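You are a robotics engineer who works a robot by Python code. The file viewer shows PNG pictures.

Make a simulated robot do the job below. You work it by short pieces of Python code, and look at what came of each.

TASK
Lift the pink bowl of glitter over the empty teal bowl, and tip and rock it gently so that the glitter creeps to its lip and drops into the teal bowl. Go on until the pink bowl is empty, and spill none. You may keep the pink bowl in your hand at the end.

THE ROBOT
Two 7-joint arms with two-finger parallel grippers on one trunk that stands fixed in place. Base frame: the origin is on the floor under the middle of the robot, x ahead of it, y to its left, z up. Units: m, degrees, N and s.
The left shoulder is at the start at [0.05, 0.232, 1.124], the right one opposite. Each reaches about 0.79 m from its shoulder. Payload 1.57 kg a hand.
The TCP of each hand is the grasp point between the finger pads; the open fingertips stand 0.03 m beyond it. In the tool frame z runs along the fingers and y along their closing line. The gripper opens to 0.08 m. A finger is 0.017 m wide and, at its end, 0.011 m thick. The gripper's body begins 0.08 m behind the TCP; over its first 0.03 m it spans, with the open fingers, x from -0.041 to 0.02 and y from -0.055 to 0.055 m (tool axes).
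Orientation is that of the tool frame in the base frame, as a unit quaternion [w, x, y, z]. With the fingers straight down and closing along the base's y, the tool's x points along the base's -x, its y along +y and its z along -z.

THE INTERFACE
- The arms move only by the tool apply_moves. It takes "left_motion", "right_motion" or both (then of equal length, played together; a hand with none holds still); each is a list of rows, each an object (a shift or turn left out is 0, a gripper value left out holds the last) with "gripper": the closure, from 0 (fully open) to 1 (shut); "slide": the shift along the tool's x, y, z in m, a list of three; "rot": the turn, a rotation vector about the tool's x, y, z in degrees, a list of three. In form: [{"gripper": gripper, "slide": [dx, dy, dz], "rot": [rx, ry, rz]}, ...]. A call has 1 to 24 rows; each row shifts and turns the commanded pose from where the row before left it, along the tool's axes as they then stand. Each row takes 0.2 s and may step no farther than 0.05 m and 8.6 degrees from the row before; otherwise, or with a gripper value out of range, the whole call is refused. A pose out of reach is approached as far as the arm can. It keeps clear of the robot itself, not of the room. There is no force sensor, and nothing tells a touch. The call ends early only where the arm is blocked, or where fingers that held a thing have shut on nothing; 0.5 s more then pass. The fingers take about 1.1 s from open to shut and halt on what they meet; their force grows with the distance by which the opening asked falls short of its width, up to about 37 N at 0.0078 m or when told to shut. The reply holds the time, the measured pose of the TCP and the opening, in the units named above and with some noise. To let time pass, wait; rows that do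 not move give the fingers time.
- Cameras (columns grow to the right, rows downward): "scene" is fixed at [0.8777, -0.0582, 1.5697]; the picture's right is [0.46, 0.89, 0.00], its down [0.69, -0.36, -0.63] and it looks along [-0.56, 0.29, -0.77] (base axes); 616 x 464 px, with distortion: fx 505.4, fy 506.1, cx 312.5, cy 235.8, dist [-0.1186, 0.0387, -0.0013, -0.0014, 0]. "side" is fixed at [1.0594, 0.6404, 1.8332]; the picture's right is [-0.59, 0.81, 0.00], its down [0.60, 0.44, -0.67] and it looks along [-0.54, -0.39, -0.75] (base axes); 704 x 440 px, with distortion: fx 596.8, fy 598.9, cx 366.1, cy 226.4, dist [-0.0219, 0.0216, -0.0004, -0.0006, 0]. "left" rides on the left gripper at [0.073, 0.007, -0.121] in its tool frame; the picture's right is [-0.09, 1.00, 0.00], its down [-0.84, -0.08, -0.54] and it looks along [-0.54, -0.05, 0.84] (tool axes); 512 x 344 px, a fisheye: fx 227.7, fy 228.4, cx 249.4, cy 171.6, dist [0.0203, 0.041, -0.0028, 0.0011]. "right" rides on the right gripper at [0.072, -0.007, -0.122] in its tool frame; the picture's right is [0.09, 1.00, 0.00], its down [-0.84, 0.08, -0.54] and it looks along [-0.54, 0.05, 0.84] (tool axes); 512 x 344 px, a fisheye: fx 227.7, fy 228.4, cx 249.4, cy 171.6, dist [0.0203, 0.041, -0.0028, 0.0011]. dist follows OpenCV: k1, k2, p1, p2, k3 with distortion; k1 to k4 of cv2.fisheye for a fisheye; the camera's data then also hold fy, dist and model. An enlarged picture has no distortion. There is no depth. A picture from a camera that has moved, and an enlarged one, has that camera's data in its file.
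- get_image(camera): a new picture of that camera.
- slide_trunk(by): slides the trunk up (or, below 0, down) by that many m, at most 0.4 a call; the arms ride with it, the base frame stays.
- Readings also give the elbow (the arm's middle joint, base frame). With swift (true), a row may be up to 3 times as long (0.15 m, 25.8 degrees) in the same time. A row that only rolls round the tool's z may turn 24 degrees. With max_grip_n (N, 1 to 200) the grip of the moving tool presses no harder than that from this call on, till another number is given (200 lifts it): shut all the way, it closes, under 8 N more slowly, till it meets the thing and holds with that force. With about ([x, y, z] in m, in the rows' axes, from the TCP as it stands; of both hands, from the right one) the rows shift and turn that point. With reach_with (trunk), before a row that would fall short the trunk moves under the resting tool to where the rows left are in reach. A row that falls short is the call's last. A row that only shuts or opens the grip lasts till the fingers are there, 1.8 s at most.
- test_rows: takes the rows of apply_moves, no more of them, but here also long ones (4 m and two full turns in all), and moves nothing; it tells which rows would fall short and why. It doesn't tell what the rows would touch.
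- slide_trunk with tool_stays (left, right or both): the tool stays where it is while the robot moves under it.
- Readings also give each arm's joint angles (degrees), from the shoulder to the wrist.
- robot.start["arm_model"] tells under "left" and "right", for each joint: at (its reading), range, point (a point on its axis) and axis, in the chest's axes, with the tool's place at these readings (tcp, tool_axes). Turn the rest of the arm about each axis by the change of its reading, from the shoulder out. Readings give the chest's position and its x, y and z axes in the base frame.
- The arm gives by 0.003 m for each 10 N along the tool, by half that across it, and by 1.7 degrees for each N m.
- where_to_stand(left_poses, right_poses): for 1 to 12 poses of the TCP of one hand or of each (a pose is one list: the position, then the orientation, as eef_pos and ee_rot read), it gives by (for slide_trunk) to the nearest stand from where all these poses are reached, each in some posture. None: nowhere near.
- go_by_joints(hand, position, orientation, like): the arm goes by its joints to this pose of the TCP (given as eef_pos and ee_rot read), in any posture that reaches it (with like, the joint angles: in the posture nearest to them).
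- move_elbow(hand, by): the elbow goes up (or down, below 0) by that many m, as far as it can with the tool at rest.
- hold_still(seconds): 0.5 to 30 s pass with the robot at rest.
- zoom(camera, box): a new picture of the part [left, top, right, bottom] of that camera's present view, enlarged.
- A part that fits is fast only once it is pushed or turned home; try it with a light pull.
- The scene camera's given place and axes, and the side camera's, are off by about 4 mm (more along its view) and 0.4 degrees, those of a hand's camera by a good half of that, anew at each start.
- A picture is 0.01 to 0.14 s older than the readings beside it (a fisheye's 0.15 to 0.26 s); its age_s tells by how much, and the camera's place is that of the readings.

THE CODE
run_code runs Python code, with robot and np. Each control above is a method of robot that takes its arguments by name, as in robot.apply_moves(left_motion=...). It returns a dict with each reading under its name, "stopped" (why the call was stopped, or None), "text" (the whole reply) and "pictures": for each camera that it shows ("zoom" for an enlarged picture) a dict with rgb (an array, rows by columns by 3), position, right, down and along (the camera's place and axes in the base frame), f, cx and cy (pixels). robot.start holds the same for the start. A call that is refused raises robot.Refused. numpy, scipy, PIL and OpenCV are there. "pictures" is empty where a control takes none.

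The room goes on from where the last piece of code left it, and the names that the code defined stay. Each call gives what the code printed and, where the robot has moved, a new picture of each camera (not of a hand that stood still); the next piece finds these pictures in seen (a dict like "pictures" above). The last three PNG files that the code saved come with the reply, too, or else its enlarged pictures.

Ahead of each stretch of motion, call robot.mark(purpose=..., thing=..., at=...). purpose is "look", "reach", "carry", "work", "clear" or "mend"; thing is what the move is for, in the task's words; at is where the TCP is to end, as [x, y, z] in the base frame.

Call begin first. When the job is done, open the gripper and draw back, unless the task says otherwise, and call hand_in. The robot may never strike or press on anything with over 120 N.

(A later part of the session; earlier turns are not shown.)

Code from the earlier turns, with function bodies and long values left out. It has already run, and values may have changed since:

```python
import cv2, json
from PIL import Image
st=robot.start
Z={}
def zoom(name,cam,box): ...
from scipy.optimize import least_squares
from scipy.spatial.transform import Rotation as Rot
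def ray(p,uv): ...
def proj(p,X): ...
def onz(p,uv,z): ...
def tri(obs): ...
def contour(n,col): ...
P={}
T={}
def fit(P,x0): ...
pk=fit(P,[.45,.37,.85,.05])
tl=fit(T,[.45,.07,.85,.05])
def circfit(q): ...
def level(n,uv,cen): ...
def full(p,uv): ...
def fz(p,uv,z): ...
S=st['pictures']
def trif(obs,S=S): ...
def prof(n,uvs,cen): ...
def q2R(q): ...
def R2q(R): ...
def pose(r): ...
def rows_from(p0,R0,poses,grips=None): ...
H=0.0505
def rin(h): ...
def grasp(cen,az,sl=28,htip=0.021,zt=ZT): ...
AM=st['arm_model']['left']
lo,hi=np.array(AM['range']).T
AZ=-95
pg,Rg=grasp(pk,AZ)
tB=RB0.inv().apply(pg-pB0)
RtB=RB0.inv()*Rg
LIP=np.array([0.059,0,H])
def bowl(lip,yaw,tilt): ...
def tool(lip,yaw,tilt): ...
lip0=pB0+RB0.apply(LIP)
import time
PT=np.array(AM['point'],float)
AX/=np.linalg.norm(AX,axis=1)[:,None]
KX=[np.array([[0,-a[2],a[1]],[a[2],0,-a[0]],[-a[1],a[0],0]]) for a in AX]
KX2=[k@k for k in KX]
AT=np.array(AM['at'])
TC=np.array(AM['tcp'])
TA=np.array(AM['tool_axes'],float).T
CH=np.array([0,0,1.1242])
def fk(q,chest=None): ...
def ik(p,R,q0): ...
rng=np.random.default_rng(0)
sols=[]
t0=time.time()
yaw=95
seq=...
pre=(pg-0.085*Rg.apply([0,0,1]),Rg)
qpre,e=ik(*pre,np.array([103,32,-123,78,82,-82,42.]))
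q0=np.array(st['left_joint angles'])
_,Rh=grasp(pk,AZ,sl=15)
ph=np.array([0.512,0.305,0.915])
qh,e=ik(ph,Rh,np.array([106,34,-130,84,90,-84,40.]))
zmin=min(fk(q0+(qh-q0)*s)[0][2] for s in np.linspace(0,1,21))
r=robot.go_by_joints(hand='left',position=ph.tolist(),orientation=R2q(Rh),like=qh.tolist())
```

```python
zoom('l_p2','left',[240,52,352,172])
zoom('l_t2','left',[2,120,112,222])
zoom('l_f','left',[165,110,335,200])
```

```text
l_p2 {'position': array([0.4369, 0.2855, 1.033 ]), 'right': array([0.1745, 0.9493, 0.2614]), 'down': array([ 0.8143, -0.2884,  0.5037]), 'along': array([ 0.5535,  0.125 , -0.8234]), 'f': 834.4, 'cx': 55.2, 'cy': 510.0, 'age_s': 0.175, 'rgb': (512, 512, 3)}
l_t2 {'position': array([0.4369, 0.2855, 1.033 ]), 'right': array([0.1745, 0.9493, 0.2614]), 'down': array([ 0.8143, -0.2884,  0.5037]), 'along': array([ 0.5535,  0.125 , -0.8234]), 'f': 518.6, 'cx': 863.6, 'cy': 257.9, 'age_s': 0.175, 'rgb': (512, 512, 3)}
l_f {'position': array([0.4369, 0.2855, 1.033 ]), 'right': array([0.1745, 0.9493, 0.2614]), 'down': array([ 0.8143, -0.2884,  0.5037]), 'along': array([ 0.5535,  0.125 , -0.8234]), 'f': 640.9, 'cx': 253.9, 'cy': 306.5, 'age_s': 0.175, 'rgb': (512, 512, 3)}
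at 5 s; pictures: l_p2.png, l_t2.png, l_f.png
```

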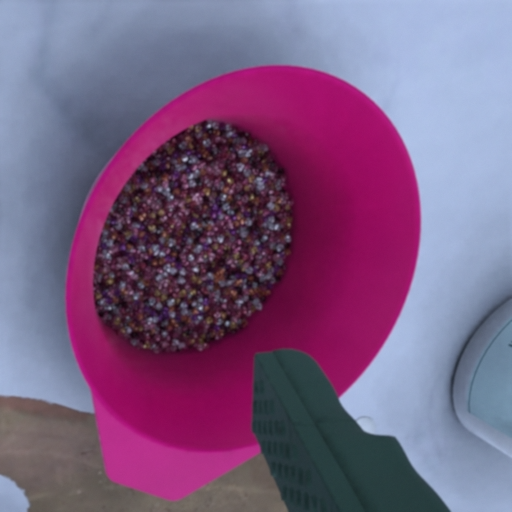

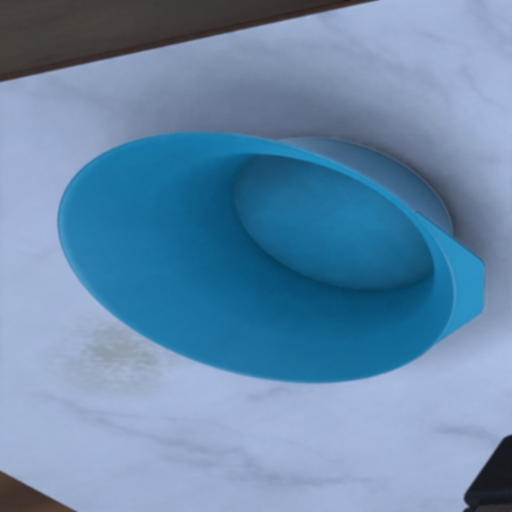

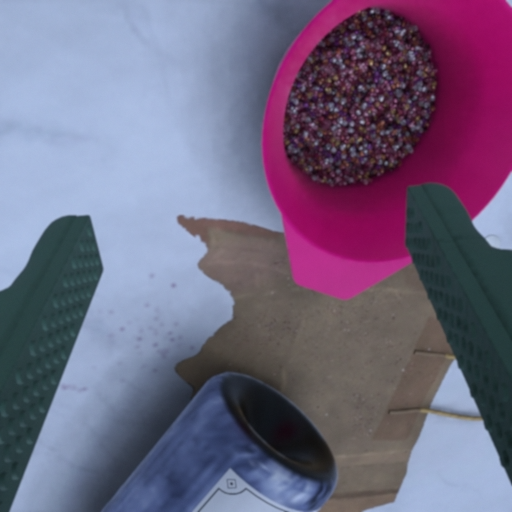

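```python
c=contour('l_p2','p');P['l_p2']=c[(c[:,1]<340)&~((c[:,0]<135)&(c[:,1]<250))]
c=contour('l_t2','t');T['l_t2']=c[(c[:,0]<260)|((c[:,1]>352))]
pc,Rc=pose(r)
tips=pc+Rc.apply([[.0085,-.04,.03],[-.0085,-.04,.03],[.0085,.04,.03],[-.0085,.04,.03]]);tipuv=np.array([(89,216),(103,269),(407,187),(406,245)])
print(proj(Z['l_f'],tips))
cams=['sc','si','l','r']
def adj(p,d):
    B=np.stack([p['right'],p['down'],p['along']],1);B2=B@Rot.from_rotvec(d[3:],degrees=True).as_matrix()
    q=dict(p);q['position']=p['position']+B@d[:3];q['right'],q['down'],q['along']=B2.T;return q
def res(x,usetips):
    D={c:x[6+6*i:12+6*i] for i,c in enumerate(cams)};out=[]
    for G,cen in ((P,x[0:2]),(T,x[2:4])):
        for n,uv in G.items():
            uv=uv[::len(uv)//12]
            out.append((np.linalg.norm(onz(adj(Z[n],D[n.split('_')[0]]),uv,x[4])[:,:2]-cen,axis=1)-x[5])/0.0015)
    for c in cams:
        s=1 if c[0]=='s' else .6
        out.append(D[c]/(s*np.array([.003,.003,.005,.3,.3,.3])))
    if usetips: out.append((proj(adj(Z['l_f'],D['l']),tips)-tipuv)[:,0]/2)
    return np.concatenate(out)
for u in (0,1):
    b=least_squares(res,np.r_[pk[:2],tl[:2],.803,.059,np.zeros(24)],args=(u,));print(np.round(b.x[:6],4),b.cost);print(np.round(b.x[6:].reshape(4,6),4))
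D={c:b.x[6+6*i:12+6*i] for i,c in enumerate(cams)}
```

```text
[[ 93.48669059 214.35576792]
 [107.62889316 271.97755216]
 [408.67863115 187.86070715]
 [406.09548522 248.23542935]]
[0.5323 0.3978 0.5164 0.0871 0.8026 0.0589] 5.119638811708606
[[ 0.0013  0.0004  0.0022 -0.0723  0.151   0.0585]
 [-0.0007 -0.0002  0.0031  0.0172 -0.1183 -0.0165]
 [ 0.0023  0.0002 -0.0027 -0.0004  0.0891  0.1001]
 [-0.0019 -0.0003  0.0009  0.0319 -0.1349 -0.1857]]
[0.5342 0.3964 0.5184 0.0857 0.7993 0.059 ] 8.519703935965211
[[ 1.300e-03  1.500e-03  2.800e-03 -2.381e-01  1.210e-01  3.460e-02]
 [-1.300e-03  2.000e-04  4.600e-03 -7.990e-02 -1.923e-01  1.460e-02]
 [ 4.000e-04  5.000e-04  8.000e-04  5.000e-04  1.158e-01  6.350e-02]
 [-2.700e-03 -3.000e-04  3.400e-03  3.150e-02 -2.479e-01 -2.168e-01]]
at 5 s; pictures: none, as the robot has not moved
```

```python
pk=np.array([0.5335,0.397]);tl=np.array([0.5175,0.0863]);ZT=0.7505
pg,Rg=grasp(pk,AZ,sl=28,htip=0.021);zg=Rg.apply([0,0,1])
def ss(s): s=np.clip(s,0,1);return s*s*(3-2*s)
pc,Rc=pose(r);N=13;ctrl=pg-0.085*zg
seq=[]
for i in range(1,N+1):
    s=ss(i/N)
    seq.append(((1-s)**2*pc+2*s*(1-s)*ctrl+s*s*pg, Rc*Rot.from_rotvec((Rc.inv()*Rg).as_rotvec()*ss(i/(N*0.65)))))
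rows=rows_from(pc,Rc,seq,[min(0.62,0.16*(i+1)) for i in range(N)])
t=robot.test_rows(left_motion=rows)['text'];print(t,pg)
if 'fall short' not in t:
    robot.mark(purpose='reach',thing='pink bowl',at=pg.tolist())
    r=robot.apply_moves(left_motion=rows);print(r['text'])
    zoom('sc_p3','scene',[380,215,510,335])
    zoom('si_p3','side',[360,300,490,415])
    zoom('l_p3','left',[180,20,420,260])
```

```text
every row is in reach [0.52874743 0.34267783 0.80139684]
t: 7.7
left_eef_pos: [0.5279, 0.3446, 0.8006]
left_ee_rot: [0.01, 0.042, 0.97, 0.238]
left_grip_width: 0.0306
left_joint angles: [92.3, 33.2, -122.8, 73.1, 78.3, -77.0, 40.1]
left_elbow: [0.3055, 0.3796, 1.1222]
right_eef_pos: [0.4094, 0.0265, 1.1036]
right_ee_rot: [0.0, 0.0, 1.0, 0.0]
right_grip_width: 0.0802
right_joint angles: [108.6, 3.6, -77.1, 75.7, -74.7, 107.6, -103.4]
right_elbow: [0.3287, -0.2332, 1.2228]
left joints allow a turn about the tool's z of: [210.0, -130.0]
trunk travel left (down, up): [-0.292, 0.15]
chest position: [-0.0002, 0.0005, 1.1237]
chest axes: [[1.0, 0.0, 0.0], [0.0, 1.0, 0.0], [0.0, 0.0, 1.0]]
sc_p3 {'position': array([ 0.8777, -0.0582,  1.5697]), 'right': array([0.4594, 0.8882, 0.    ]), 'down': array([ 0.6872, -0.3555, -0.6336]), 'along': array([-0.5628,  0.2911, -0.7737]), 'f': 1903.8, 'cx': -200.9, 'cy': 79.2, 'age_s': 0.074, 'rgb': (462, 616, 3)}
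si_p3 {'position': array([1.0594, 0.6404, 1.8332]), 'right': array([-0.5885,  0.8085,  0.    ]), 'down': array([ 0.6029,  0.4388, -0.6663]), 'along': array([-0.5387, -0.3921, -0.7457]), 'f': 2287.7, 'cx': 125.1, 'cy': -281.3, 'age_s': 0.096, 'rgb': (442, 704, 3)}
l_p3 {'position': array([0.4513, 0.3   , 0.9108]), 'right': array([0.1668, 0.872 , 0.4603]), 'down': array([ 0.8067, -0.3891,  0.4449]), 'along': array([ 0.5671,  0.297 , -0.7683]), 'f': 360.2, 'cx': 131.6, 'cy': 335.5, 'age_s': 0.159, 'rgb': (512, 512, 3)}
at 8 s; pictures: scene, left, side, sc_p3.png, si_p3.png, l_p3.png
```

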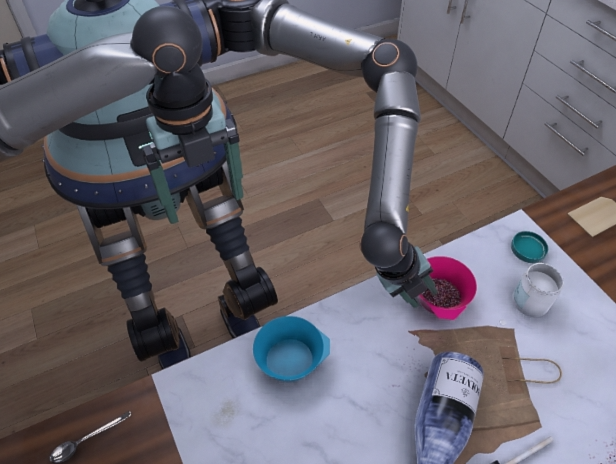

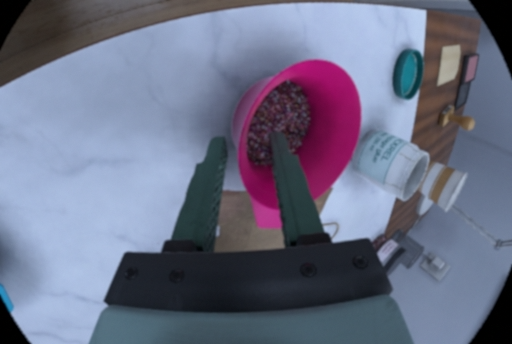

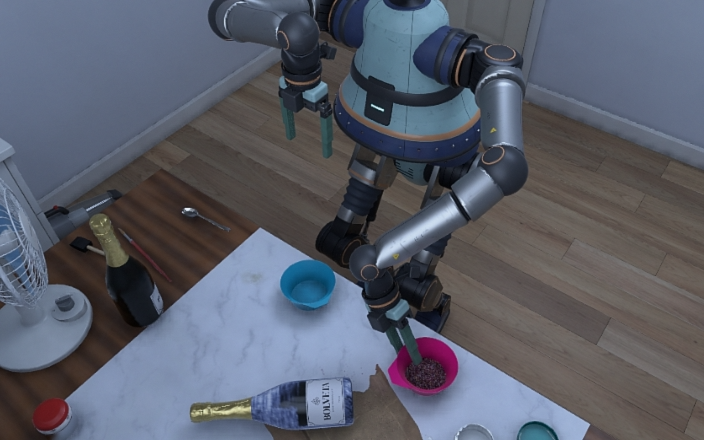

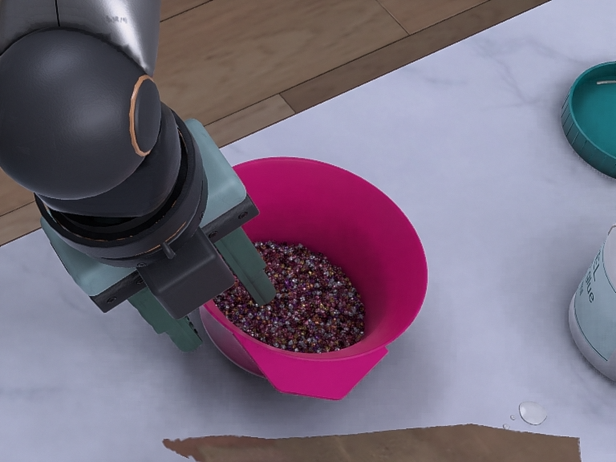

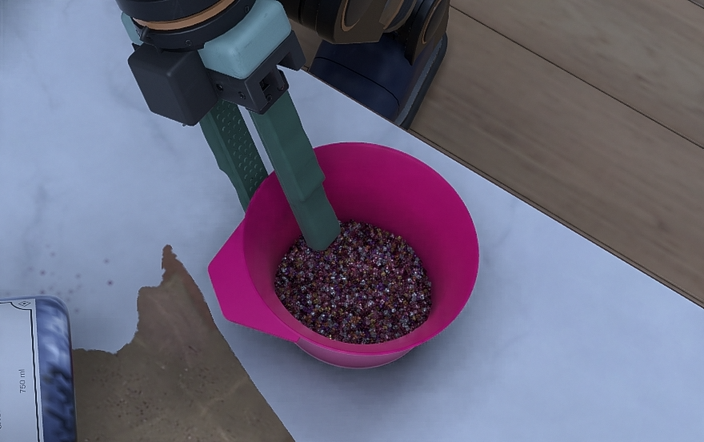

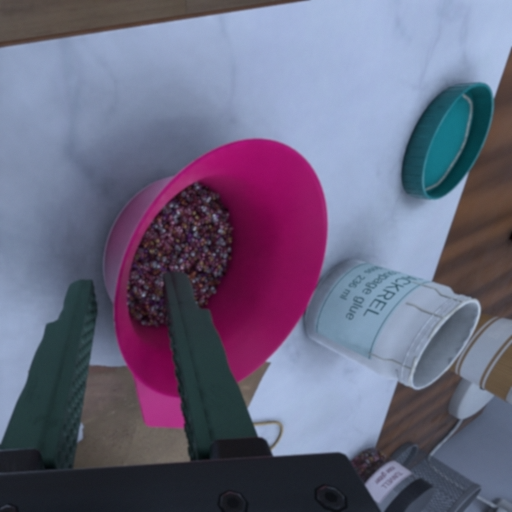

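```python
c=contour('l_p3','p');uv=c[((c[:,0]>195)&(c[:,1]<360)&((c[:,0]>250)|(c[:,1]<200)))|((c[:,0]<130)&(c[:,1]>310)&(c[:,1]<360))]
def rimfit(p,uv,c0,n0,Rr=0.059):
    d=ray(p,uv);o=p['position'];e1=np.cross(n0,[1,0,0.]);e1/=np.linalg.norm(e1);e2=np.cross(n0,e1)
    def un(x): n=n0+x[3]*e1+x[4]*e2;return x[:3],n/np.linalg.norm(n)
    def f(x):
        c,n=un(x);X=o+d*(((c-o)@n)/(d@n))[:,None];return (np.linalg.norm(X-c,axis=1)-Rr)*1000
    s=least_squares(f,np.r_[c0,0,0],loss='soft_l1',f_scale=.4);return (*un(s.x),np.std(s.fun))
cc,nn,e=rimfit(adj(Z['l_p3'],D['l']),uv,np.r_[pk,.801],np.array([0,0,1.]));print(cc,nn,e)
pc,Rc=pose(r);a=np.radians(AZ);out=np.array([np.cos(a),np.sin(a),0])
for h in (.0505,.045,.04,.035,.03,.025,.02,.015):
    print(h,np.round(Rc.inv().apply(cc+[0,0,h-H]+out*(rin(h)+.0006)-pc),4))
cT0,nT0=Rc.inv().apply(cc-pc),Rc.inv().apply(nn);print(cT0,nT0)
```

```text
[0.53494443 0.39716014 0.79709236] [0.00271056 0.00469823 0.99998529] 3.5749053481691844
0.0505 [-0.0024 -0.0069  0.0004]
0.045 [-0.0024 -0.0048  0.0077]
0.04 [-0.0024 -0.0037  0.0139]
0.035 [-0.0025 -0.0034  0.0197]
0.03 [-0.0025 -0.0038  0.0251]
0.025 [-0.0025 -0.0047  0.0303]
0.02 [-0.0025 -0.006   0.0352]
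0.015 [-0.0025 -0.0078  0.0399]
[-0.00248476  0.04533395  0.02762526] [-0.00170269  0.46718434 -0.8841583 ]
at 8 s; pictures: none, as the robot has not moved
```

```python
def outer(c,tol=2):
    hull=cv2.convexHull(c.astype(np.float32))
    return c[np.array([cv2.pointPolygonTest(hull,(float(u),float(v)),True)<tol for u,v in c])]
c=outer(contour('l_p3','p'));uv=c[((c[:,0]>195)&(c[:,1]<370))|((c[:,0]<130)&(c[:,1]>310)&(c[:,1]<360))]
cc,nn,e=rimfit(adj(Z['l_p3'],D['l']),uv,np.r_[pk,.801],np.array([0,0,1.]),Rr=0.0588);print(cc,nn,e)
for z in (.797,.799,.801,.803): print(z,circfit(onz(adj(Z['l_p3'],D['l']),uv,z)))
for h in (.0505,.045,.04,.035,.03,.025,.02,.015):
    print(h,np.round(Rc.inv().apply(cc+[0,0,h-H]+out*(rin(h)+.0006)-pc),4))
cT0,nT0=Rc.inv().apply(cc-pc),Rc.inv().apply(nn);print(cT0,nT0)
```

```text
[0.53462421 0.39719456 0.79683327] [-0.00414678 -0.00205059  0.9999893 ] 0.3294779442954972
0.797 [0.53476347 0.39710615 0.05890008]
0.799 [0.53330951 0.39540293 0.0578626 ]
0.801 [0.53185556 0.3936997  0.05682512]
0.803 [0.53040161 0.39199647 0.05578764]
0.0505 [-0.0021 -0.007   0.0006]
0.045 [-0.0021 -0.0049  0.0079]
0.04 [-0.0021 -0.0038  0.0141]
0.035 [-0.0021 -0.0035  0.0199]
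0.03 [-0.0021 -0.0039  0.0254]
0.025 [-0.0021 -0.0048  0.0305]
0.02 [-0.0021 -0.0061  0.0354]
0.015 [-0.0021 -0.0079  0.0402]
[-0.00216292  0.04521985  0.02785817] [ 0.00454671  0.46069981 -0.88754437]
at 8 s; pictures: none, as the robot has not moved
```

```python
sh=np.array([-0.001,-0.004,0.003])
robot.mark(purpose='reach',thing='pink bowl',at=(pc+Rc.apply(sh)).tolist())
r=robot.apply_moves(left_motion=[{'slide':(sh*.6).tolist(),'gripper':.68},{'slide':(sh*.4).tolist(),'gripper':.74},{'gripper':1.0}],max_grip_n=20)
print(r['text'])
zoom('si_p4','side',[360,300,490,415])
zoom('l_p4','left',[180,20,420,260])
pc,Rc=pose(r)
c=outer(contour('l_p4','p'));uv=c[((c[:,0]>205)&(c[:,1]<370))]
cc,nn,e=rimfit(adj(Z['l_p4'],D['l']),uv,cc,nn,Rr=0.0588);print(cc,nn,e)
print(Rc.inv().apply(cc-pc),Rc.inv().apply(nn))
```

```text
t: 9.2
left_eef_pos: [0.5294, 0.3418, 0.7967]
left_ee_rot: [0.01, 0.041, 0.971, 0.237]
left_grip_width: 0.0069
left_joint angles: [91.6, 32.6, -122.7, 72.3, 78.2, -76.7, 40.3]
left_elbow: [0.3049, 0.3748, 1.1211]
right_eef_pos: [0.4093, 0.0265, 1.1036]
right_ee_rot: [0.0, 0.0, 1.0, 0.0]
right_grip_width: 0.0802
right_joint angles: [108.6, 3.6, -77.1, 75.6, -74.7, 107.6, -103.4]
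right_elbow: [0.3287, -0.2332, 1.2228]
left joints allow a turn about the tool's z of: [210.0, -130.0]
trunk travel left (down, up): [-0.292, 0.15]
chest position: [-0.0002, 0.0005, 1.1237]
chest axes: [[1.0, 0.0, 0.0], [0.0, 1.0, 0.0], [0.0, 0.0, 1.0]]
si_p4 {'position': array([1.0594, 0.6404, 1.8332]), 'right': array([-0.5885,  0.8085,  0.    ]), 'down': array([ 0.6029,  0.4388, -0.6663]), 'along': array([-0.5387, -0.3921, -0.7457]), 'f': 2287.7, 'cx': 125.1, 'cy': -281.3, 'age_s': 0.059, 'rgb': (442, 704, 3)}
l_p4 {'position': array([0.4513, 0.2964, 0.9071]), 'right': array([0.1647, 0.8721, 0.4609]), 'down': array([ 0.8075, -0.3876,  0.4446]), 'along': array([ 0.5662,  0.299 , -0.7681]), 'f': 360.2, 'cx': 131.6, 'cy': 335.5, 'age_s': 0.189, 'rgb': (512, 512, 3)}
[0.53476685 0.39486962 0.80053788] [-0.01077173 -0.0838425   0.9964208 ] 0.19064253763707475
[-0.00087417  0.04910403  0.02116476] [ 0.0036798   0.38410504 -0.92328207]
at 9 s; pictures: scene, left, side, si_p4.png, l_p4.png
```

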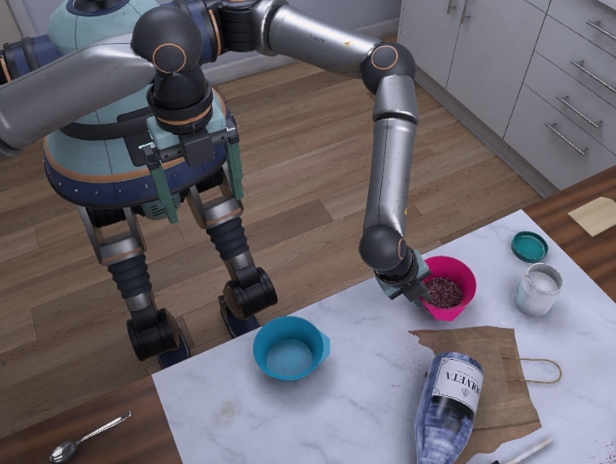

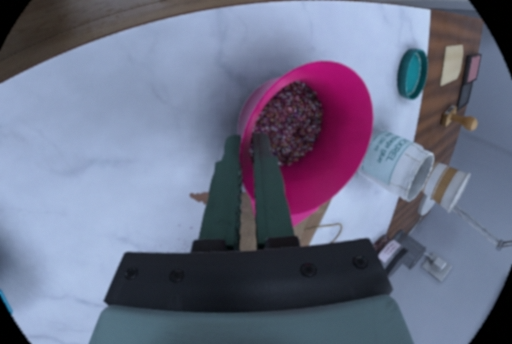

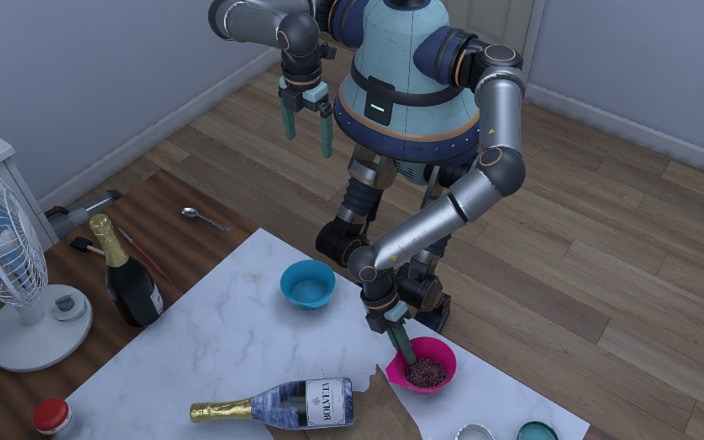

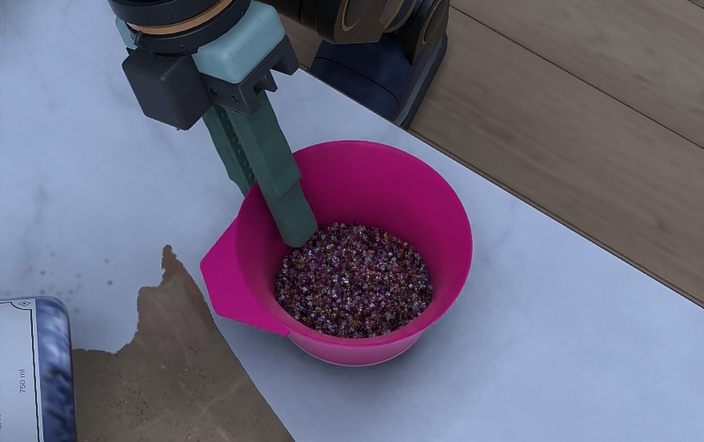

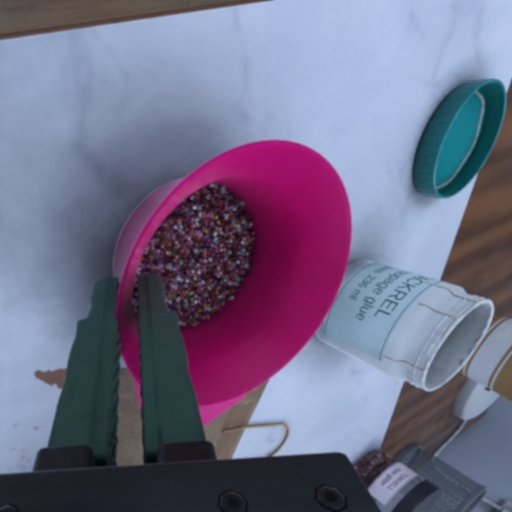

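```python
def setgrip(cT,nT):
    global tB,RtB
    x=np.array([0,1.,0]);x=x-nT*(x@nT);x/=np.linalg.norm(x)
    RBt=Rot.from_matrix(np.stack([x,np.cross(nT,x),nT],1));pBt=cT-nT*H
    RtB=RBt.inv();tB=-RtB.apply(pBt)
cT,nT=Rc.inv().apply(cc-pc),Rc.inv().apply(nn);setgrip(cT,nT)
def state(r):
    p,R=pose(r);RB=R*RtB.inv();pB=p-RB.apply(tB);y=RB.apply([0,1,0]);x=RB.apply([1,0,0]);z=RB.apply([0,0,1])
    return pB+RB.apply(LIP),np.degrees(np.arctan2(-y[0],y[1])),np.degrees(np.arctan2(-x[2],z[2]))
lip0,yaw0,tilt0=state(r);print(lip0,yaw0,tilt0)
_,R1=tool(lip0,yaw0,0);p1=pc+[-0.002,-0.012,0.08]
N=8;seq=[(pc+(p1-pc)*np.array([ss(i/N)**2,ss(i/N)**2,ss(i/N)]),Rc*Rot.from_rotvec((Rc.inv()*R1).as_rotvec()*ss(i/N))) for i in range(1,N+1)]
robot.mark(purpose='carry',thing='pink bowl',at=p1.tolist())
r=robot.apply_moves(left_motion=rows_from(pc,Rc,seq))
def brief(r): print(r['t'],r['stopped'],r['left_eef_pos'],r['left_grip_width'],r['left_joint angles'],r['left_elbow'],'chest',r['chest position'],'state',[np.round(a,4) for a in state(r)])
brief(r)
def chk(name):
    p=robot.zoom(camera='left',box=[180,20,420,260])['pictures']['zoom'];Z[name]=p;Image.fromarray(p['rgb']).save(name+'.png')
    pc,Rc=pose(r);c=outer(contour(name,'p'));uv=c[((c[:,0]>205)&(c[:,1]<370))]
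    cc,nn,e=rimfit(adj(p,D['l']),uv,pc+Rc.apply(cT),Rc.apply(nT),Rr=0.0588)
    print('in hand',np.round(Rc.inv().apply(cc-pc),4),np.round(Rc.inv().apply(nn),3),e)
chk('l_p5')
```

```text
[0.53981257 0.45344189 0.80552092] 85.05929005587831 -4.844897931944758
11.1 None [0.5271, 0.3286, 0.8759] 0.0069 [101.0, 36.8, -118.9, 78.7, 84.3, -83.5, 36.7] [0.2921, 0.397, 1.1598] chest [-0.0002, 0.0003, 1.1253] state [array([0.5378, 0.4406, 0.876 ]), np.float64(84.9207), np.float64(-0.3829)]
in hand [-0.0035  0.049   0.0198] [-0.007  0.393 -0.92 ] 0.16245733383241817
at 11 s; pictures: scene, left, side, l_p5.png
```

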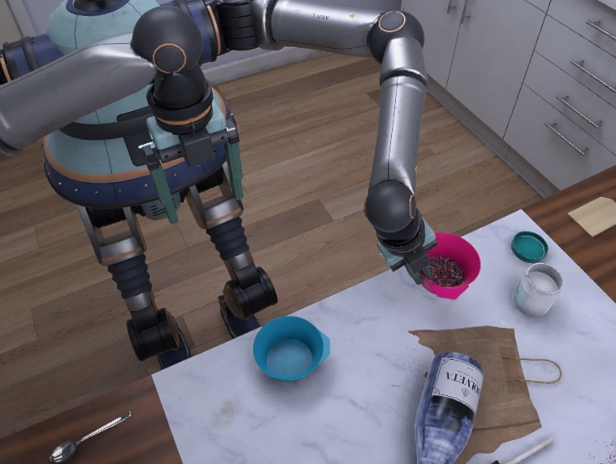

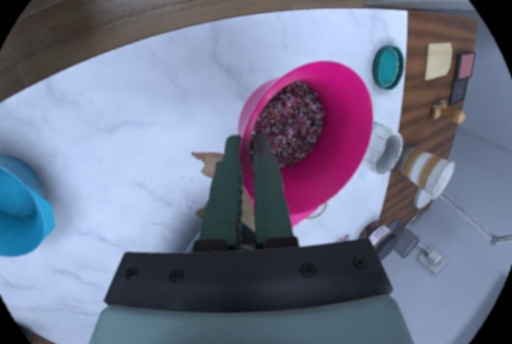

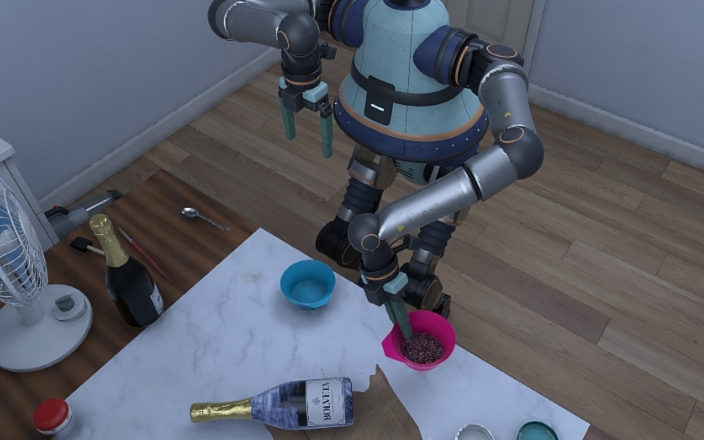

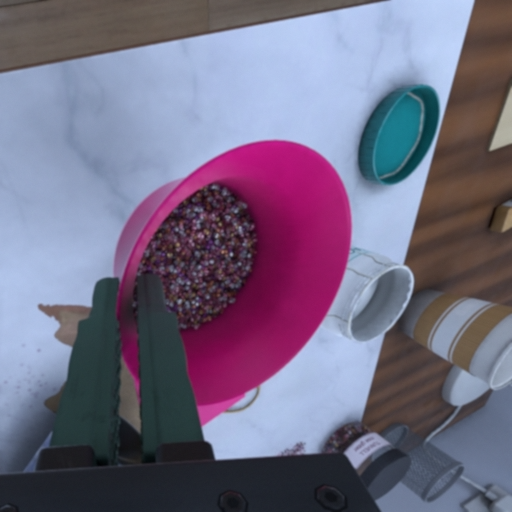

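```python
from scipy.interpolate import PchipInterpolator
from scipy.spatial import cKDTree
cT=np.array([-0.002,0.049,0.0202]);nT=np.array([-0.001,0.388,-0.9217]);nT/=np.linalg.norm(nT);setgrip(cT,nT)
def bowlpts(tabaz):
    pts=[[(rin(h)+.001)*np.cos(a),(rin(h)+.001)*np.sin(a),h] for h in np.linspace(0,H,14) for a in np.linspace(0,2*np.pi,90)]
    pts+=[[q*np.cos(a),q*np.sin(a),0] for q in (0,.01,.02,.03) for a in np.linspace(0,2*np.pi,30)]
    tab=[[0.048+s*0.029,w*(0.034-0.02*s),H] for s in np.linspace(0,1,8) for w in np.linspace(-1,1,13)]
    tab=[t for t in tab if np.hypot(t[0],t[1])>0.058]
    return np.vstack([pts,Rot.from_euler('z',tabaz,degrees=True).apply(tab)])
PB=bowlpts(-117);TBp=bowlpts(65)+[*tl,ZT];TT=cKDTree(TBp)
def box(a,b,n=5): return np.array(np.meshgrid(*[np.linspace(a[i],b[i],n) for i in range(3)])).reshape(3,-1).T
RH=np.vstack([box([-.012,.04,-.03],[.012,.058,.08],8),box([-.012,-.058,-.03],[.012,-.04,.08],8),box([-.03,-.06,.08],[.045,.06,.14],8),box([-.042,-.042,.14],[.042,.042,.25],8)])+np.array(r['right_eef_pos']);RT=cKDTree(RH)
def clear(lip,yaw,tilt,q):
    pB,RB=bowl(lip,yaw,tilt);X=pB+RB.apply(PB);p,R=tool(lip,yaw,tilt);pts=fk(q)[2]
    d1=TT.query(X)[0].min()
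    fa=RT.query(np.linspace(pts[3],pts[5],15))[0].min()-.042
    wr=RT.query(np.linspace(pts[5],p+R.apply([0,0,-.11]),6))[0].min()-.05
    cm=RT.query(p+R.apply([.073,.007,-.13]))[0]-.03
    return np.round([d1,fa,wr,cm,X[:,2].min()],3)
lip0,yaw0,tilt0=state(r)
keys=np.array([[*lip0,yaw0,0],[.531,.33,.880,89,4],[.524,.22,.868,93,22],[.519,.145,.850,96,45],[.517,.100,.830,97,65]])
cp=PchipInterpolator([0,.27,.55,.78,1],keys)
q=np.array(r['left_joint angles'])
for s in np.linspace(0,1,15):
    k=cp(s);q,e=ik(*tool(k[:3],k[3],k[4]),q);print(np.round(k,3),np.round(q),round(e,1),clear(k[:3],k[3],k[4],q))
pkeys=np.array([[.517,.100,.830,97,65],[.518,.085,.816,97,78],[.5185,.079,.806,97,90],[.5185,.078,.799,97,105],[.5185,.080,.797,97,120],[.518,.084,.803,97,135]])
pp=PchipInterpolator(pkeys[:,4],pkeys)
for a in range(65,136,7):
    k=pp(a);q,e=ik(*tool(k[:3],k[3],k[4]),q);print(np.round(k,3),np.round(q),round(e,1),clear(k[:3],k[3],k[4],q),np.round(fk(q)[2][5],3))
allk=[cp(s) for s in np.linspace(.1,1,10)]+[pp(a) for a in range(72,136,7)]
print(robot.test_rows(left_motion=rows_from(*pose(r),[tool(k[:3],k[3],k[4]) for k in allk]))['text'])
```

```text
[ 0.539  0.44   0.877 85.034  0.   ] [ 101.   37. -119.   79.   84.  -83.   37.] 0.0 [0.177 0.148 0.14  0.192 0.826]
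[ 0.537  0.411  0.879 86.094  0.358] [ 101.   33. -118.   78.   86.  -85.   40.] 0.0 [0.151 0.126 0.118 0.163 0.828]
[ 0.535  0.381  0.88  87.146  1.321] [ 100.   30. -116.   78.   88.  -86.   43.] 0.0 [0.122 0.106 0.098 0.135 0.83 ]
[ 0.533  0.352  0.88  88.191  2.717] [ 100.   27. -115.   76.   90.  -87.   46.] 0.0 [0.094 0.089 0.083 0.11  0.83 ]
[ 0.531  0.324  0.88  89.228  4.434] [ 100.   24. -113.   75.   91.  -87.   48.] 0.0 [0.069 0.075 0.071 0.086 0.831]
[ 0.529  0.295  0.878 90.266  7.665] [  99.   22. -111.   73.   94.  -87.   50.] 0.0 [0.049 0.064 0.065 0.065 0.831]
[ 0.527  0.266  0.875 91.297 12.426] [  99.   20. -109.   72.   96.  -86.   51.] 0.0 [0.044 0.058 0.062 0.048 0.829]
[ 0.525  0.238  0.871 92.31  18.   ] [  98.   20. -106.   72.   99.  -84.   52.] 0.0 [0.04  0.054 0.055 0.035 0.828]
[ 0.523  0.212  0.867 93.301 23.778] [  98.   21. -103.   72.  101.  -81.   53.] 0.0 [0.03  0.049 0.049 0.025 0.828]
[ 0.522  0.187  0.862 94.371 30.694] [  97.   22. -101.   74.  103.  -78.   54.] 0.0 [0.026 0.05  0.046 0.018 0.827]
[ 0.52   0.164  0.856 95.363 38.305] [ 95.  25. -98.  76. 105. -73.  54.] 0.0 [0.034 0.055 0.048 0.016 0.827]
[ 0.519  0.144  0.85  96.038 45.543] [ 93.  28. -95.  78. 107. -68.  53.] 0.0 [0.041 0.063 0.055 0.017 0.827]
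[ 0.518  0.127  0.843 96.494 52.231] [ 90.  31. -93.  81. 108. -64.  52.] 0.0 [0.04  0.074 0.056 0.022 0.826]
[ 0.517  0.112  0.837 96.845 58.719] [ 87.  34. -90.  83. 110. -59.  49.] 0.0 [0.036 0.084 0.058 0.031 0.826]
[ 0.517  0.1    0.83  97.    65.   ] [ 84.  36. -87.  84. 113. -55.  46.] 0.0 [0.03  0.094 0.064 0.043 0.825]
[ 0.517  0.1    0.83  97.    65.   ] [ 84.  36. -87.  84. 113. -55.  46.] 0.0 [0.03  0.094 0.064 0.043 0.825] [0.503 0.192 1.087]
[5.18e-01 9.10e-02 8.22e-01 9.70e+01 7.20e+01] [ 78.  39. -84.  85. 117. -51.  39.] 0.0 [0.024 0.109 0.076 0.063 0.822] [0.5   0.213 1.066]
[5.18e-01 8.40e-02 8.15e-01 9.70e+01 7.90e+01] [ 72.  42. -79.  85. 123. -49.  31.] 0.0 [0.022 0.13  0.091 0.085 0.815] [0.497 0.236 1.042]
[5.18e-01 8.00e-02 8.09e-01 9.70e+01 8.60e+01] [ 66.  43. -74.  84. 129. -49.  22.] 0.0 [0.022 0.155 0.108 0.11  0.809] [0.494 0.258 1.015]
[5.18e-01 7.90e-02 8.04e-01 9.70e+01 9.30e+01] [ 59.  44. -68.  82. 136. -50.  12.] 0.0 [0.024 0.183 0.128 0.136 0.804] [0.492 0.28  0.987]
[5.18e-01 7.80e-02 8.01e-01 9.70e+01 1.00e+02] [ 52.  44. -63.  78. 143. -53.   2.] 0.0 [0.024 0.212 0.149 0.162 0.8  ] [0.489 0.3   0.958]
[5.18e-01 7.80e-02 7.99e-01 9.70e+01 1.07e+02] [ 47.  42. -58.  74. 149. -58.  -6.] 0.0 [0.022 0.241 0.17  0.187 0.798] [0.487 0.317 0.927]
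[5.18e-01 7.90e-02 7.97e-01 9.70e+01 1.14e+02] [ 43.  40. -54.  68. 154. -64. -13.] 0.0 [0.021 0.268 0.192 0.213 0.797] [0.485 0.332 0.896]
[5.18e-01 8.00e-02 7.97e-01 9.70e+01 1.21e+02] [ 40.  37. -50.  62. 159. -71. -18.] 0.0 [0.019 0.29  0.214 0.237 0.797] [0.484 0.343 0.863]
[5.18e-01 8.20e-02 7.99e-01 9.70e+01 1.28e+02] [ 38.  33. -46.  54. 161. -79. -22.] 0.0 [0.019 0.302 0.234 0.259 0.799] [0.483 0.351 0.832]
[5.18e-01 8.40e-02 8.03e-01 9.70e+01 1.35e+02] [ 37.  28. -41.  44. 161. -88. -24.] 0.0 [0.021 0.303 0.252 0.279 0.803] [0.482 0.355 0.803]
every row is in reach
at 11 s; pictures: scene, side
```

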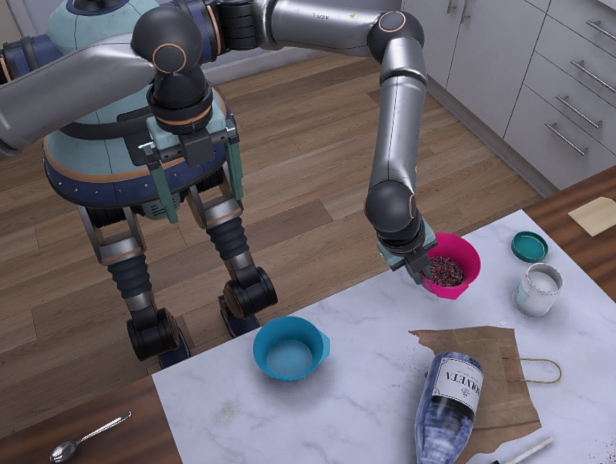

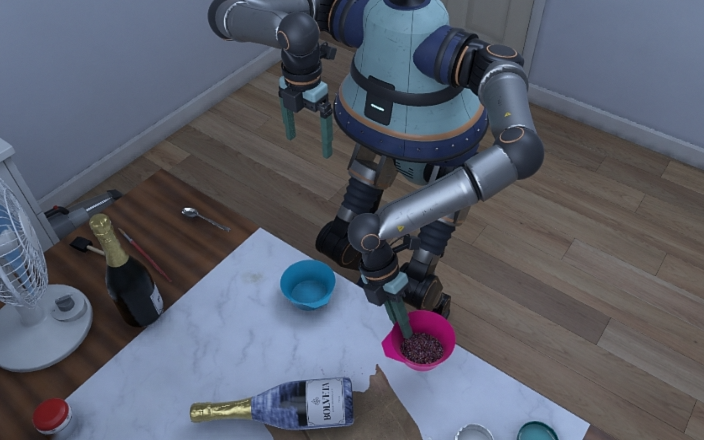

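```python
keys=np.array([[*lip0,yaw0,tilt0],[.540,.33,.873,90,3],[.540,.225,.860,95,20],[.533,.150,.843,98,40],[.523,.105,.827,98,56]])
cp=PchipInterpolator([0,.27,.56,.81,1],keys)
q=np.array(r['left_joint angles']);N=24;ks=[cp(ss(i/N)) for i in range(1,N+1)];cl=[]
for k in ks:
    q,e=ik(*tool(k[:3],k[3],k[4]),q);cl.append(clear(k[:3],k[3],k[4],q))
cl=np.array(cl);print(cl.min(0),cl[-1])
rows=rows_from(*pose(r),[tool(k[:3],k[3],k[4]) for k in ks])
t=robot.test_rows(left_motion=rows)['text'];print(t)
if 'fall short' not in t and cl[:,0].min()>.013 and cl[:,1:4].min()>.025:
    robot.mark(purpose='carry',thing='pink bowl',at=tool(ks[-1][:3],*ks[-1][3:])[0].tolist())
    r=robot.apply_moves(left_motion=rows);brief(r)
    chk('l_p6');zoom('sc6','scene',[215,240,375,400]);zoom('si6','side',[240,210,380,335])
```

```text
[0.016 0.06  0.058 0.026 0.813] [0.021 0.075 0.058 0.03  0.813]
every row is in reach
16.1 None [0.5303, 0.0432, 0.9196] 0.0064 [87.4, 29.8, -91.3, 79.6, 107.9, -59.8, 52.3] [0.3141, 0.3611, 1.1133] chest [0.0007, -0.0001, 1.1242] state [array([0.523 , 0.1059, 0.8271]), np.float64(98.1737), np.float64(55.9079)]
in hand [-0.0014  0.0542  0.028 ] [ 0.033  0.384 -0.923] 0.354070376145162
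sc6 {'position': array([ 0.8777, -0.0582,  1.5697]), 'right': array([0.4594, 0.8882, 0.    ]), 'down': array([ 0.6872, -0.3555, -0.6336]), 'along': array([-0.5628,  0.2911, -0.7737]), 'f': 1434.8, 'cx': 358.3, 'cy': -12.0, 'age_s': 0.076, 'rgb': (462, 616, 3)}
si6 {'position': array([1.0594, 0.6404, 1.8332]), 'right': array([-0.5885,  0.8085,  0.    ]), 'down': array([ 0.6029,  0.4388, -0.6663]), 'along': array([-0.5387, -0.3921, -0.7457]), 'f': 2113.2, 'cx': 550.8, 'cy': 57.7, 'age_s': 0.064, 'rgb': (442, 704, 3)}
at 17 s; pictures: scene, left, side, l_p6.png, sc6.png, si6.png
```

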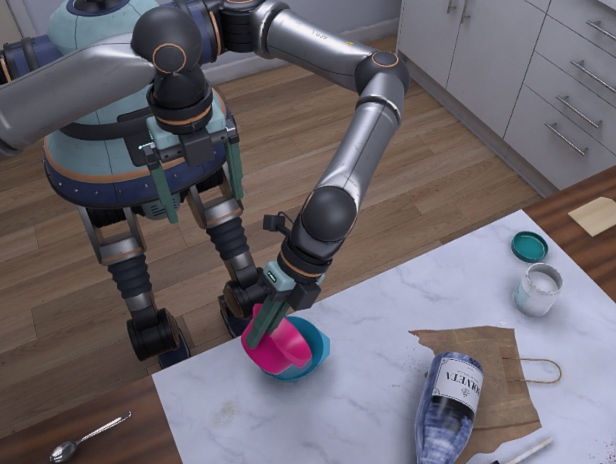

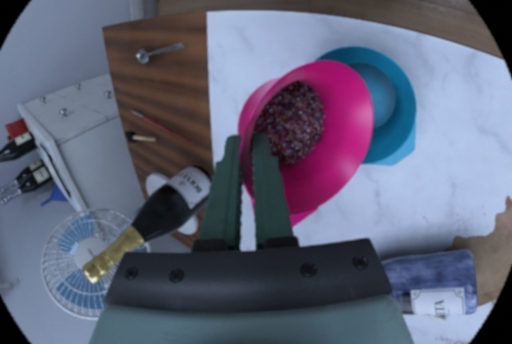

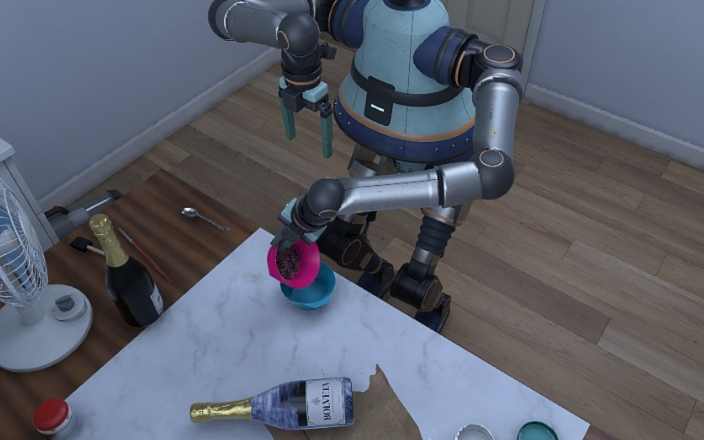

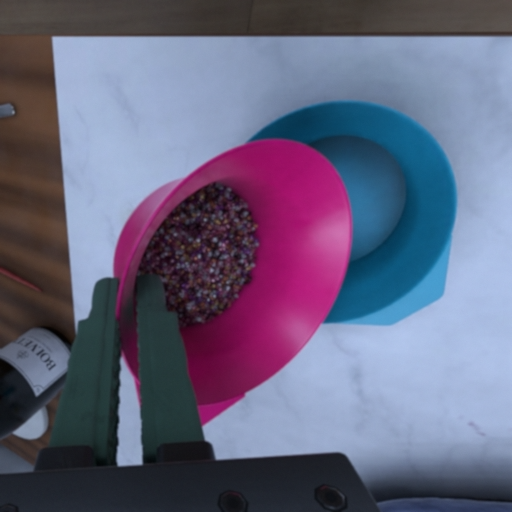

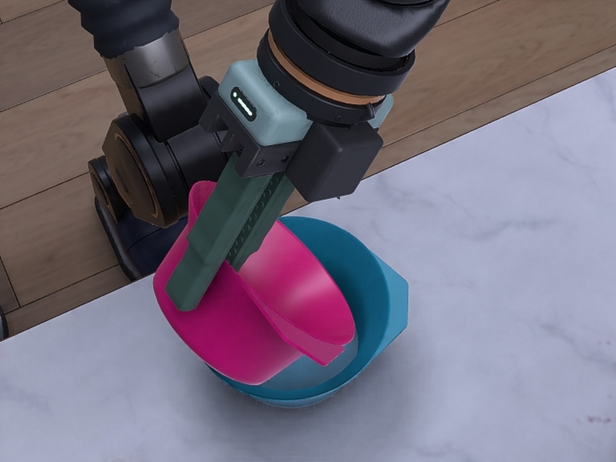

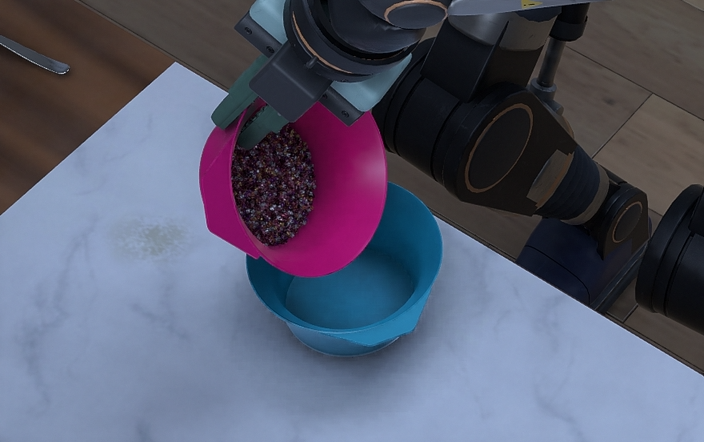

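```python
def overlay(n,cam):
    p=adj(Z[n],D[cam]);im=p['rgb'].copy();pc,Rc=pose(r);RB=Rc*RtB.inv();pB=pc-RB.apply(tB)
    a=np.linspace(0,2*np.pi,48);C=np.stack([np.cos(a),np.sin(a),0*a],1)
    for X,col in ((pB+RB.apply(C*.059+[0,0,H]),(255,255,0)),(C*.059+[*tl,ZT+H],(255,0,0)),(pB+RB.apply(C*.041),(0,255,0))):
        for u in proj(p,X): cv2.circle(im,tuple(int(round(v)) for v in u),1,col,-1)
    Image.fromarray(im).save('ov_'+n+'.png')
overlay('l_p6','l');overlay('sc6','sc');overlay('si6','si')
```

```text
at 17 s; pictures: ov_l_p6.png, ov_sc6.png, ov_si6.png
```

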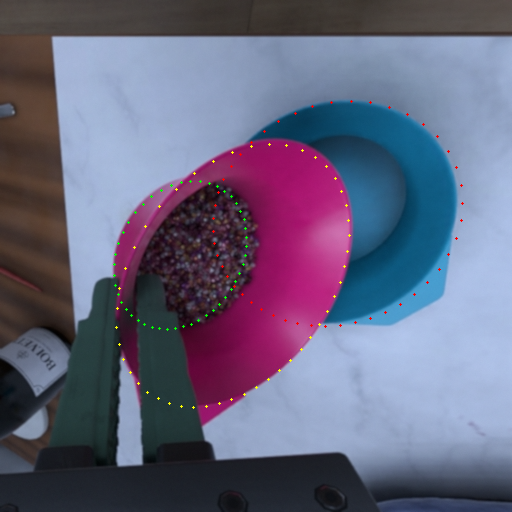

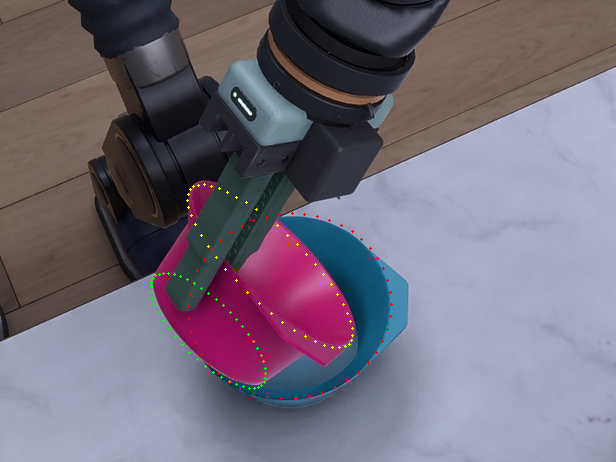

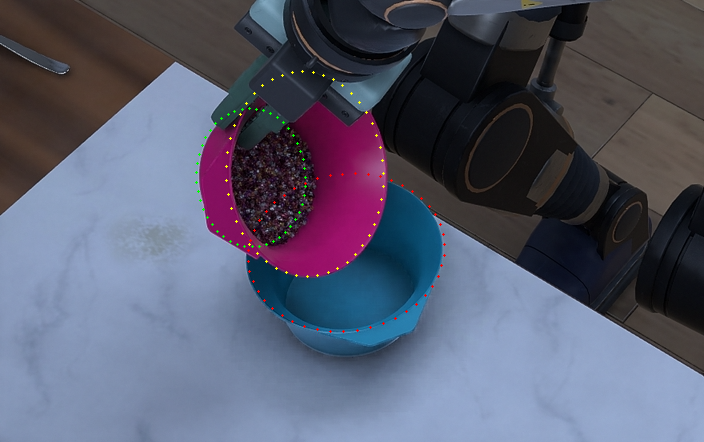

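```python
tl=np.array([0.518,0.0852]);TBp=bowlpts(65)+[*tl,ZT];TT=cKDTree(TBp)
l0,y0,t0=state(r)
pkeys=np.array([[*l0,y0,t0],[.520,.088,.821,98,66],[.519,.081,.811,98,78],[.519,.078,.802,98,90],[.519,.078,.796,98,105],[.519,.080,.797,98,120],[.518,.083,.812,98,130],[.518,.084,.826,98,135]])
pp=PchipInterpolator(pkeys[:,4],pkeys);cur=t0;cnt=6
def rock(to,amp=4,per=4,N=24,side=0,look=True):
    global r,cur,cnt
    ks=[]
    for i in range(1,N+1):
        k=pp(cur+(to-cur)*i/N);w=np.sin(2*np.pi*i/per) if per>2 else (0 if i==N else (-1)**(i+1))
        k[4]+=amp*w;k[0]+=side*w;ks.append(k)
    d=min(TT.query(pB+RB.apply(PB))[0].min() for pB,RB in [bowl(k[:3],k[3],k[4]) for k in ks])
    seq=[tool(k[:3],k[3],k[4]) for k in ks]
    wz=min((p+R.apply([0,0,-.21]))[2] for p,R in seq)
    print('gap',round(d,4),'wrist z',round(wz,3));assert d>.009 and wz>.812
    robot.mark(purpose='work',thing='pink bowl of glitter',at=seq[-1][0].tolist())
    r=robot.apply_moves(left_motion=rows_from(*pose(r),seq));cur=to;brief(r)
    if look: pics()
def pics():
    global cnt
    cnt+=1
    for n,cam,bx in (('l_','left',[230,30,440,240]),('sc_','scene',[225,280,365,400]),('si_','side',[250,225,370,330])):
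        p=robot.zoom(camera=cam,box=bx)['pictures']['zoom'];Z[n+str(cnt)]=p;Image.fromarray(p['rgb']).save(n+str(cnt)+'.png')
rock(76)
```

```text
gap 0.0131 wrist z 1.046
22.6 None [0.5205, 0.0553, 0.9211] 0.0064 [74.2, 40.2, -81.0, 85.4, 118.5, -48.6, 35.8] [0.2807, 0.4056, 1.0622] chest [-0.0004, -0.0014, 1.1227] state [array([0.5191, 0.0829, 0.8125]), np.float64(97.9024), np.float64(75.9769)]
at 23 s; pictures: scene, left, side, l_7.png, sc_7.png, si_7.png
```

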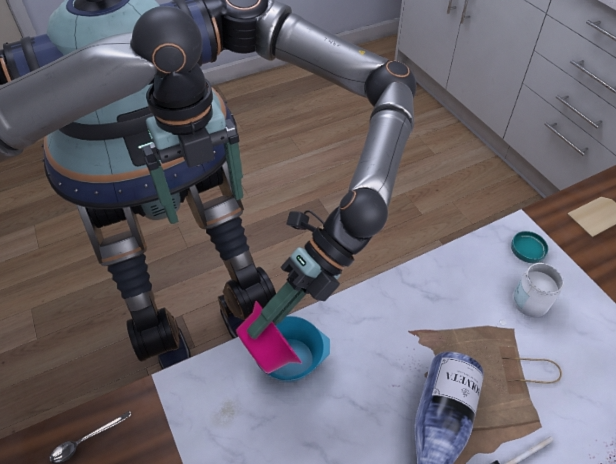

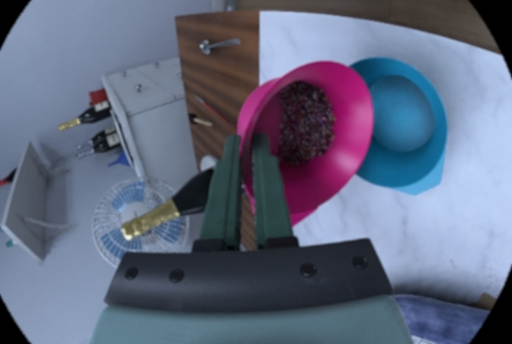

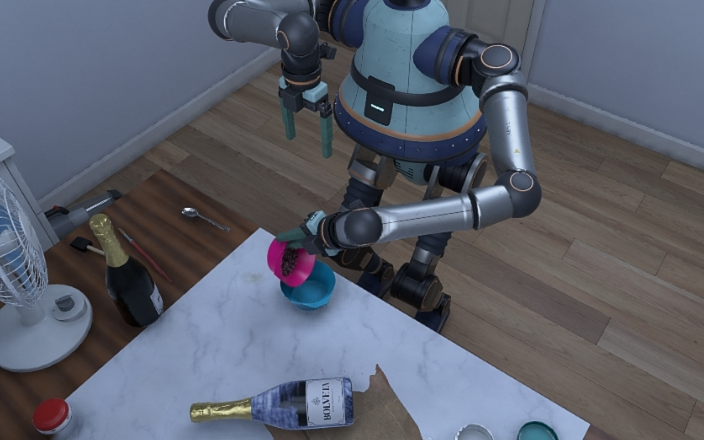

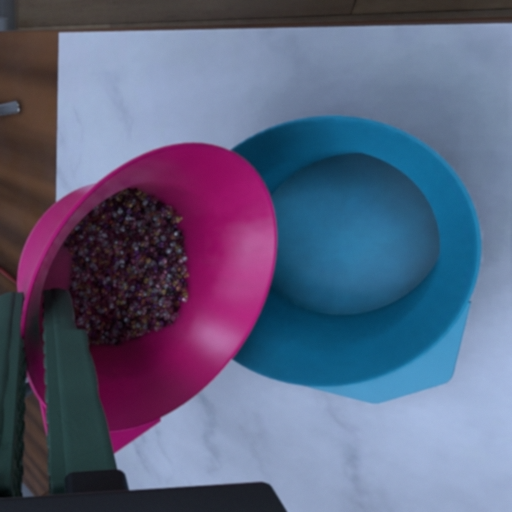

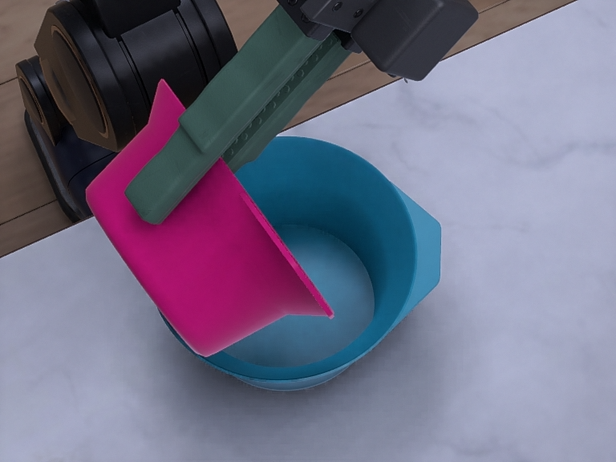

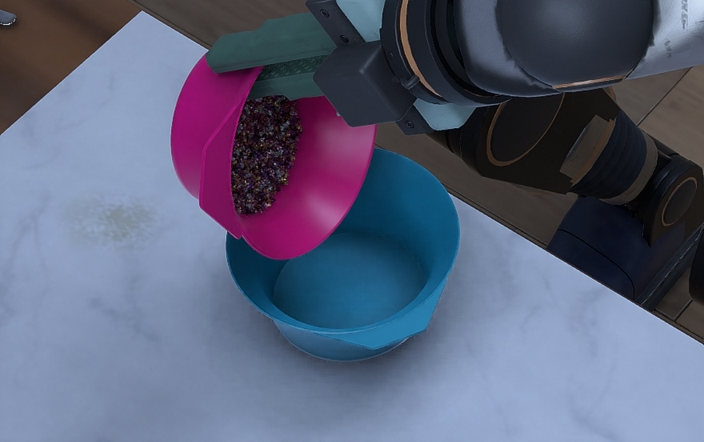

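```python
rock(92)
```

```text
gap 0.0132 wrist z 0.982
29.1 None [0.5173, 0.0808, 0.9126] 0.0067 [59.2, 44.0, -68.7, 82.3, 134.5, -48.7, 13.9] [0.2467, 0.4268, 1.0131] chest [-0.0005, -0.0014, 1.1225] state [array([0.5191, 0.0774, 0.8006]), np.float64(97.9195), np.float64(92.0646)]
at 30 s; pictures: scene, left, side, l_8.png, sc_8.png, si_8.png
```

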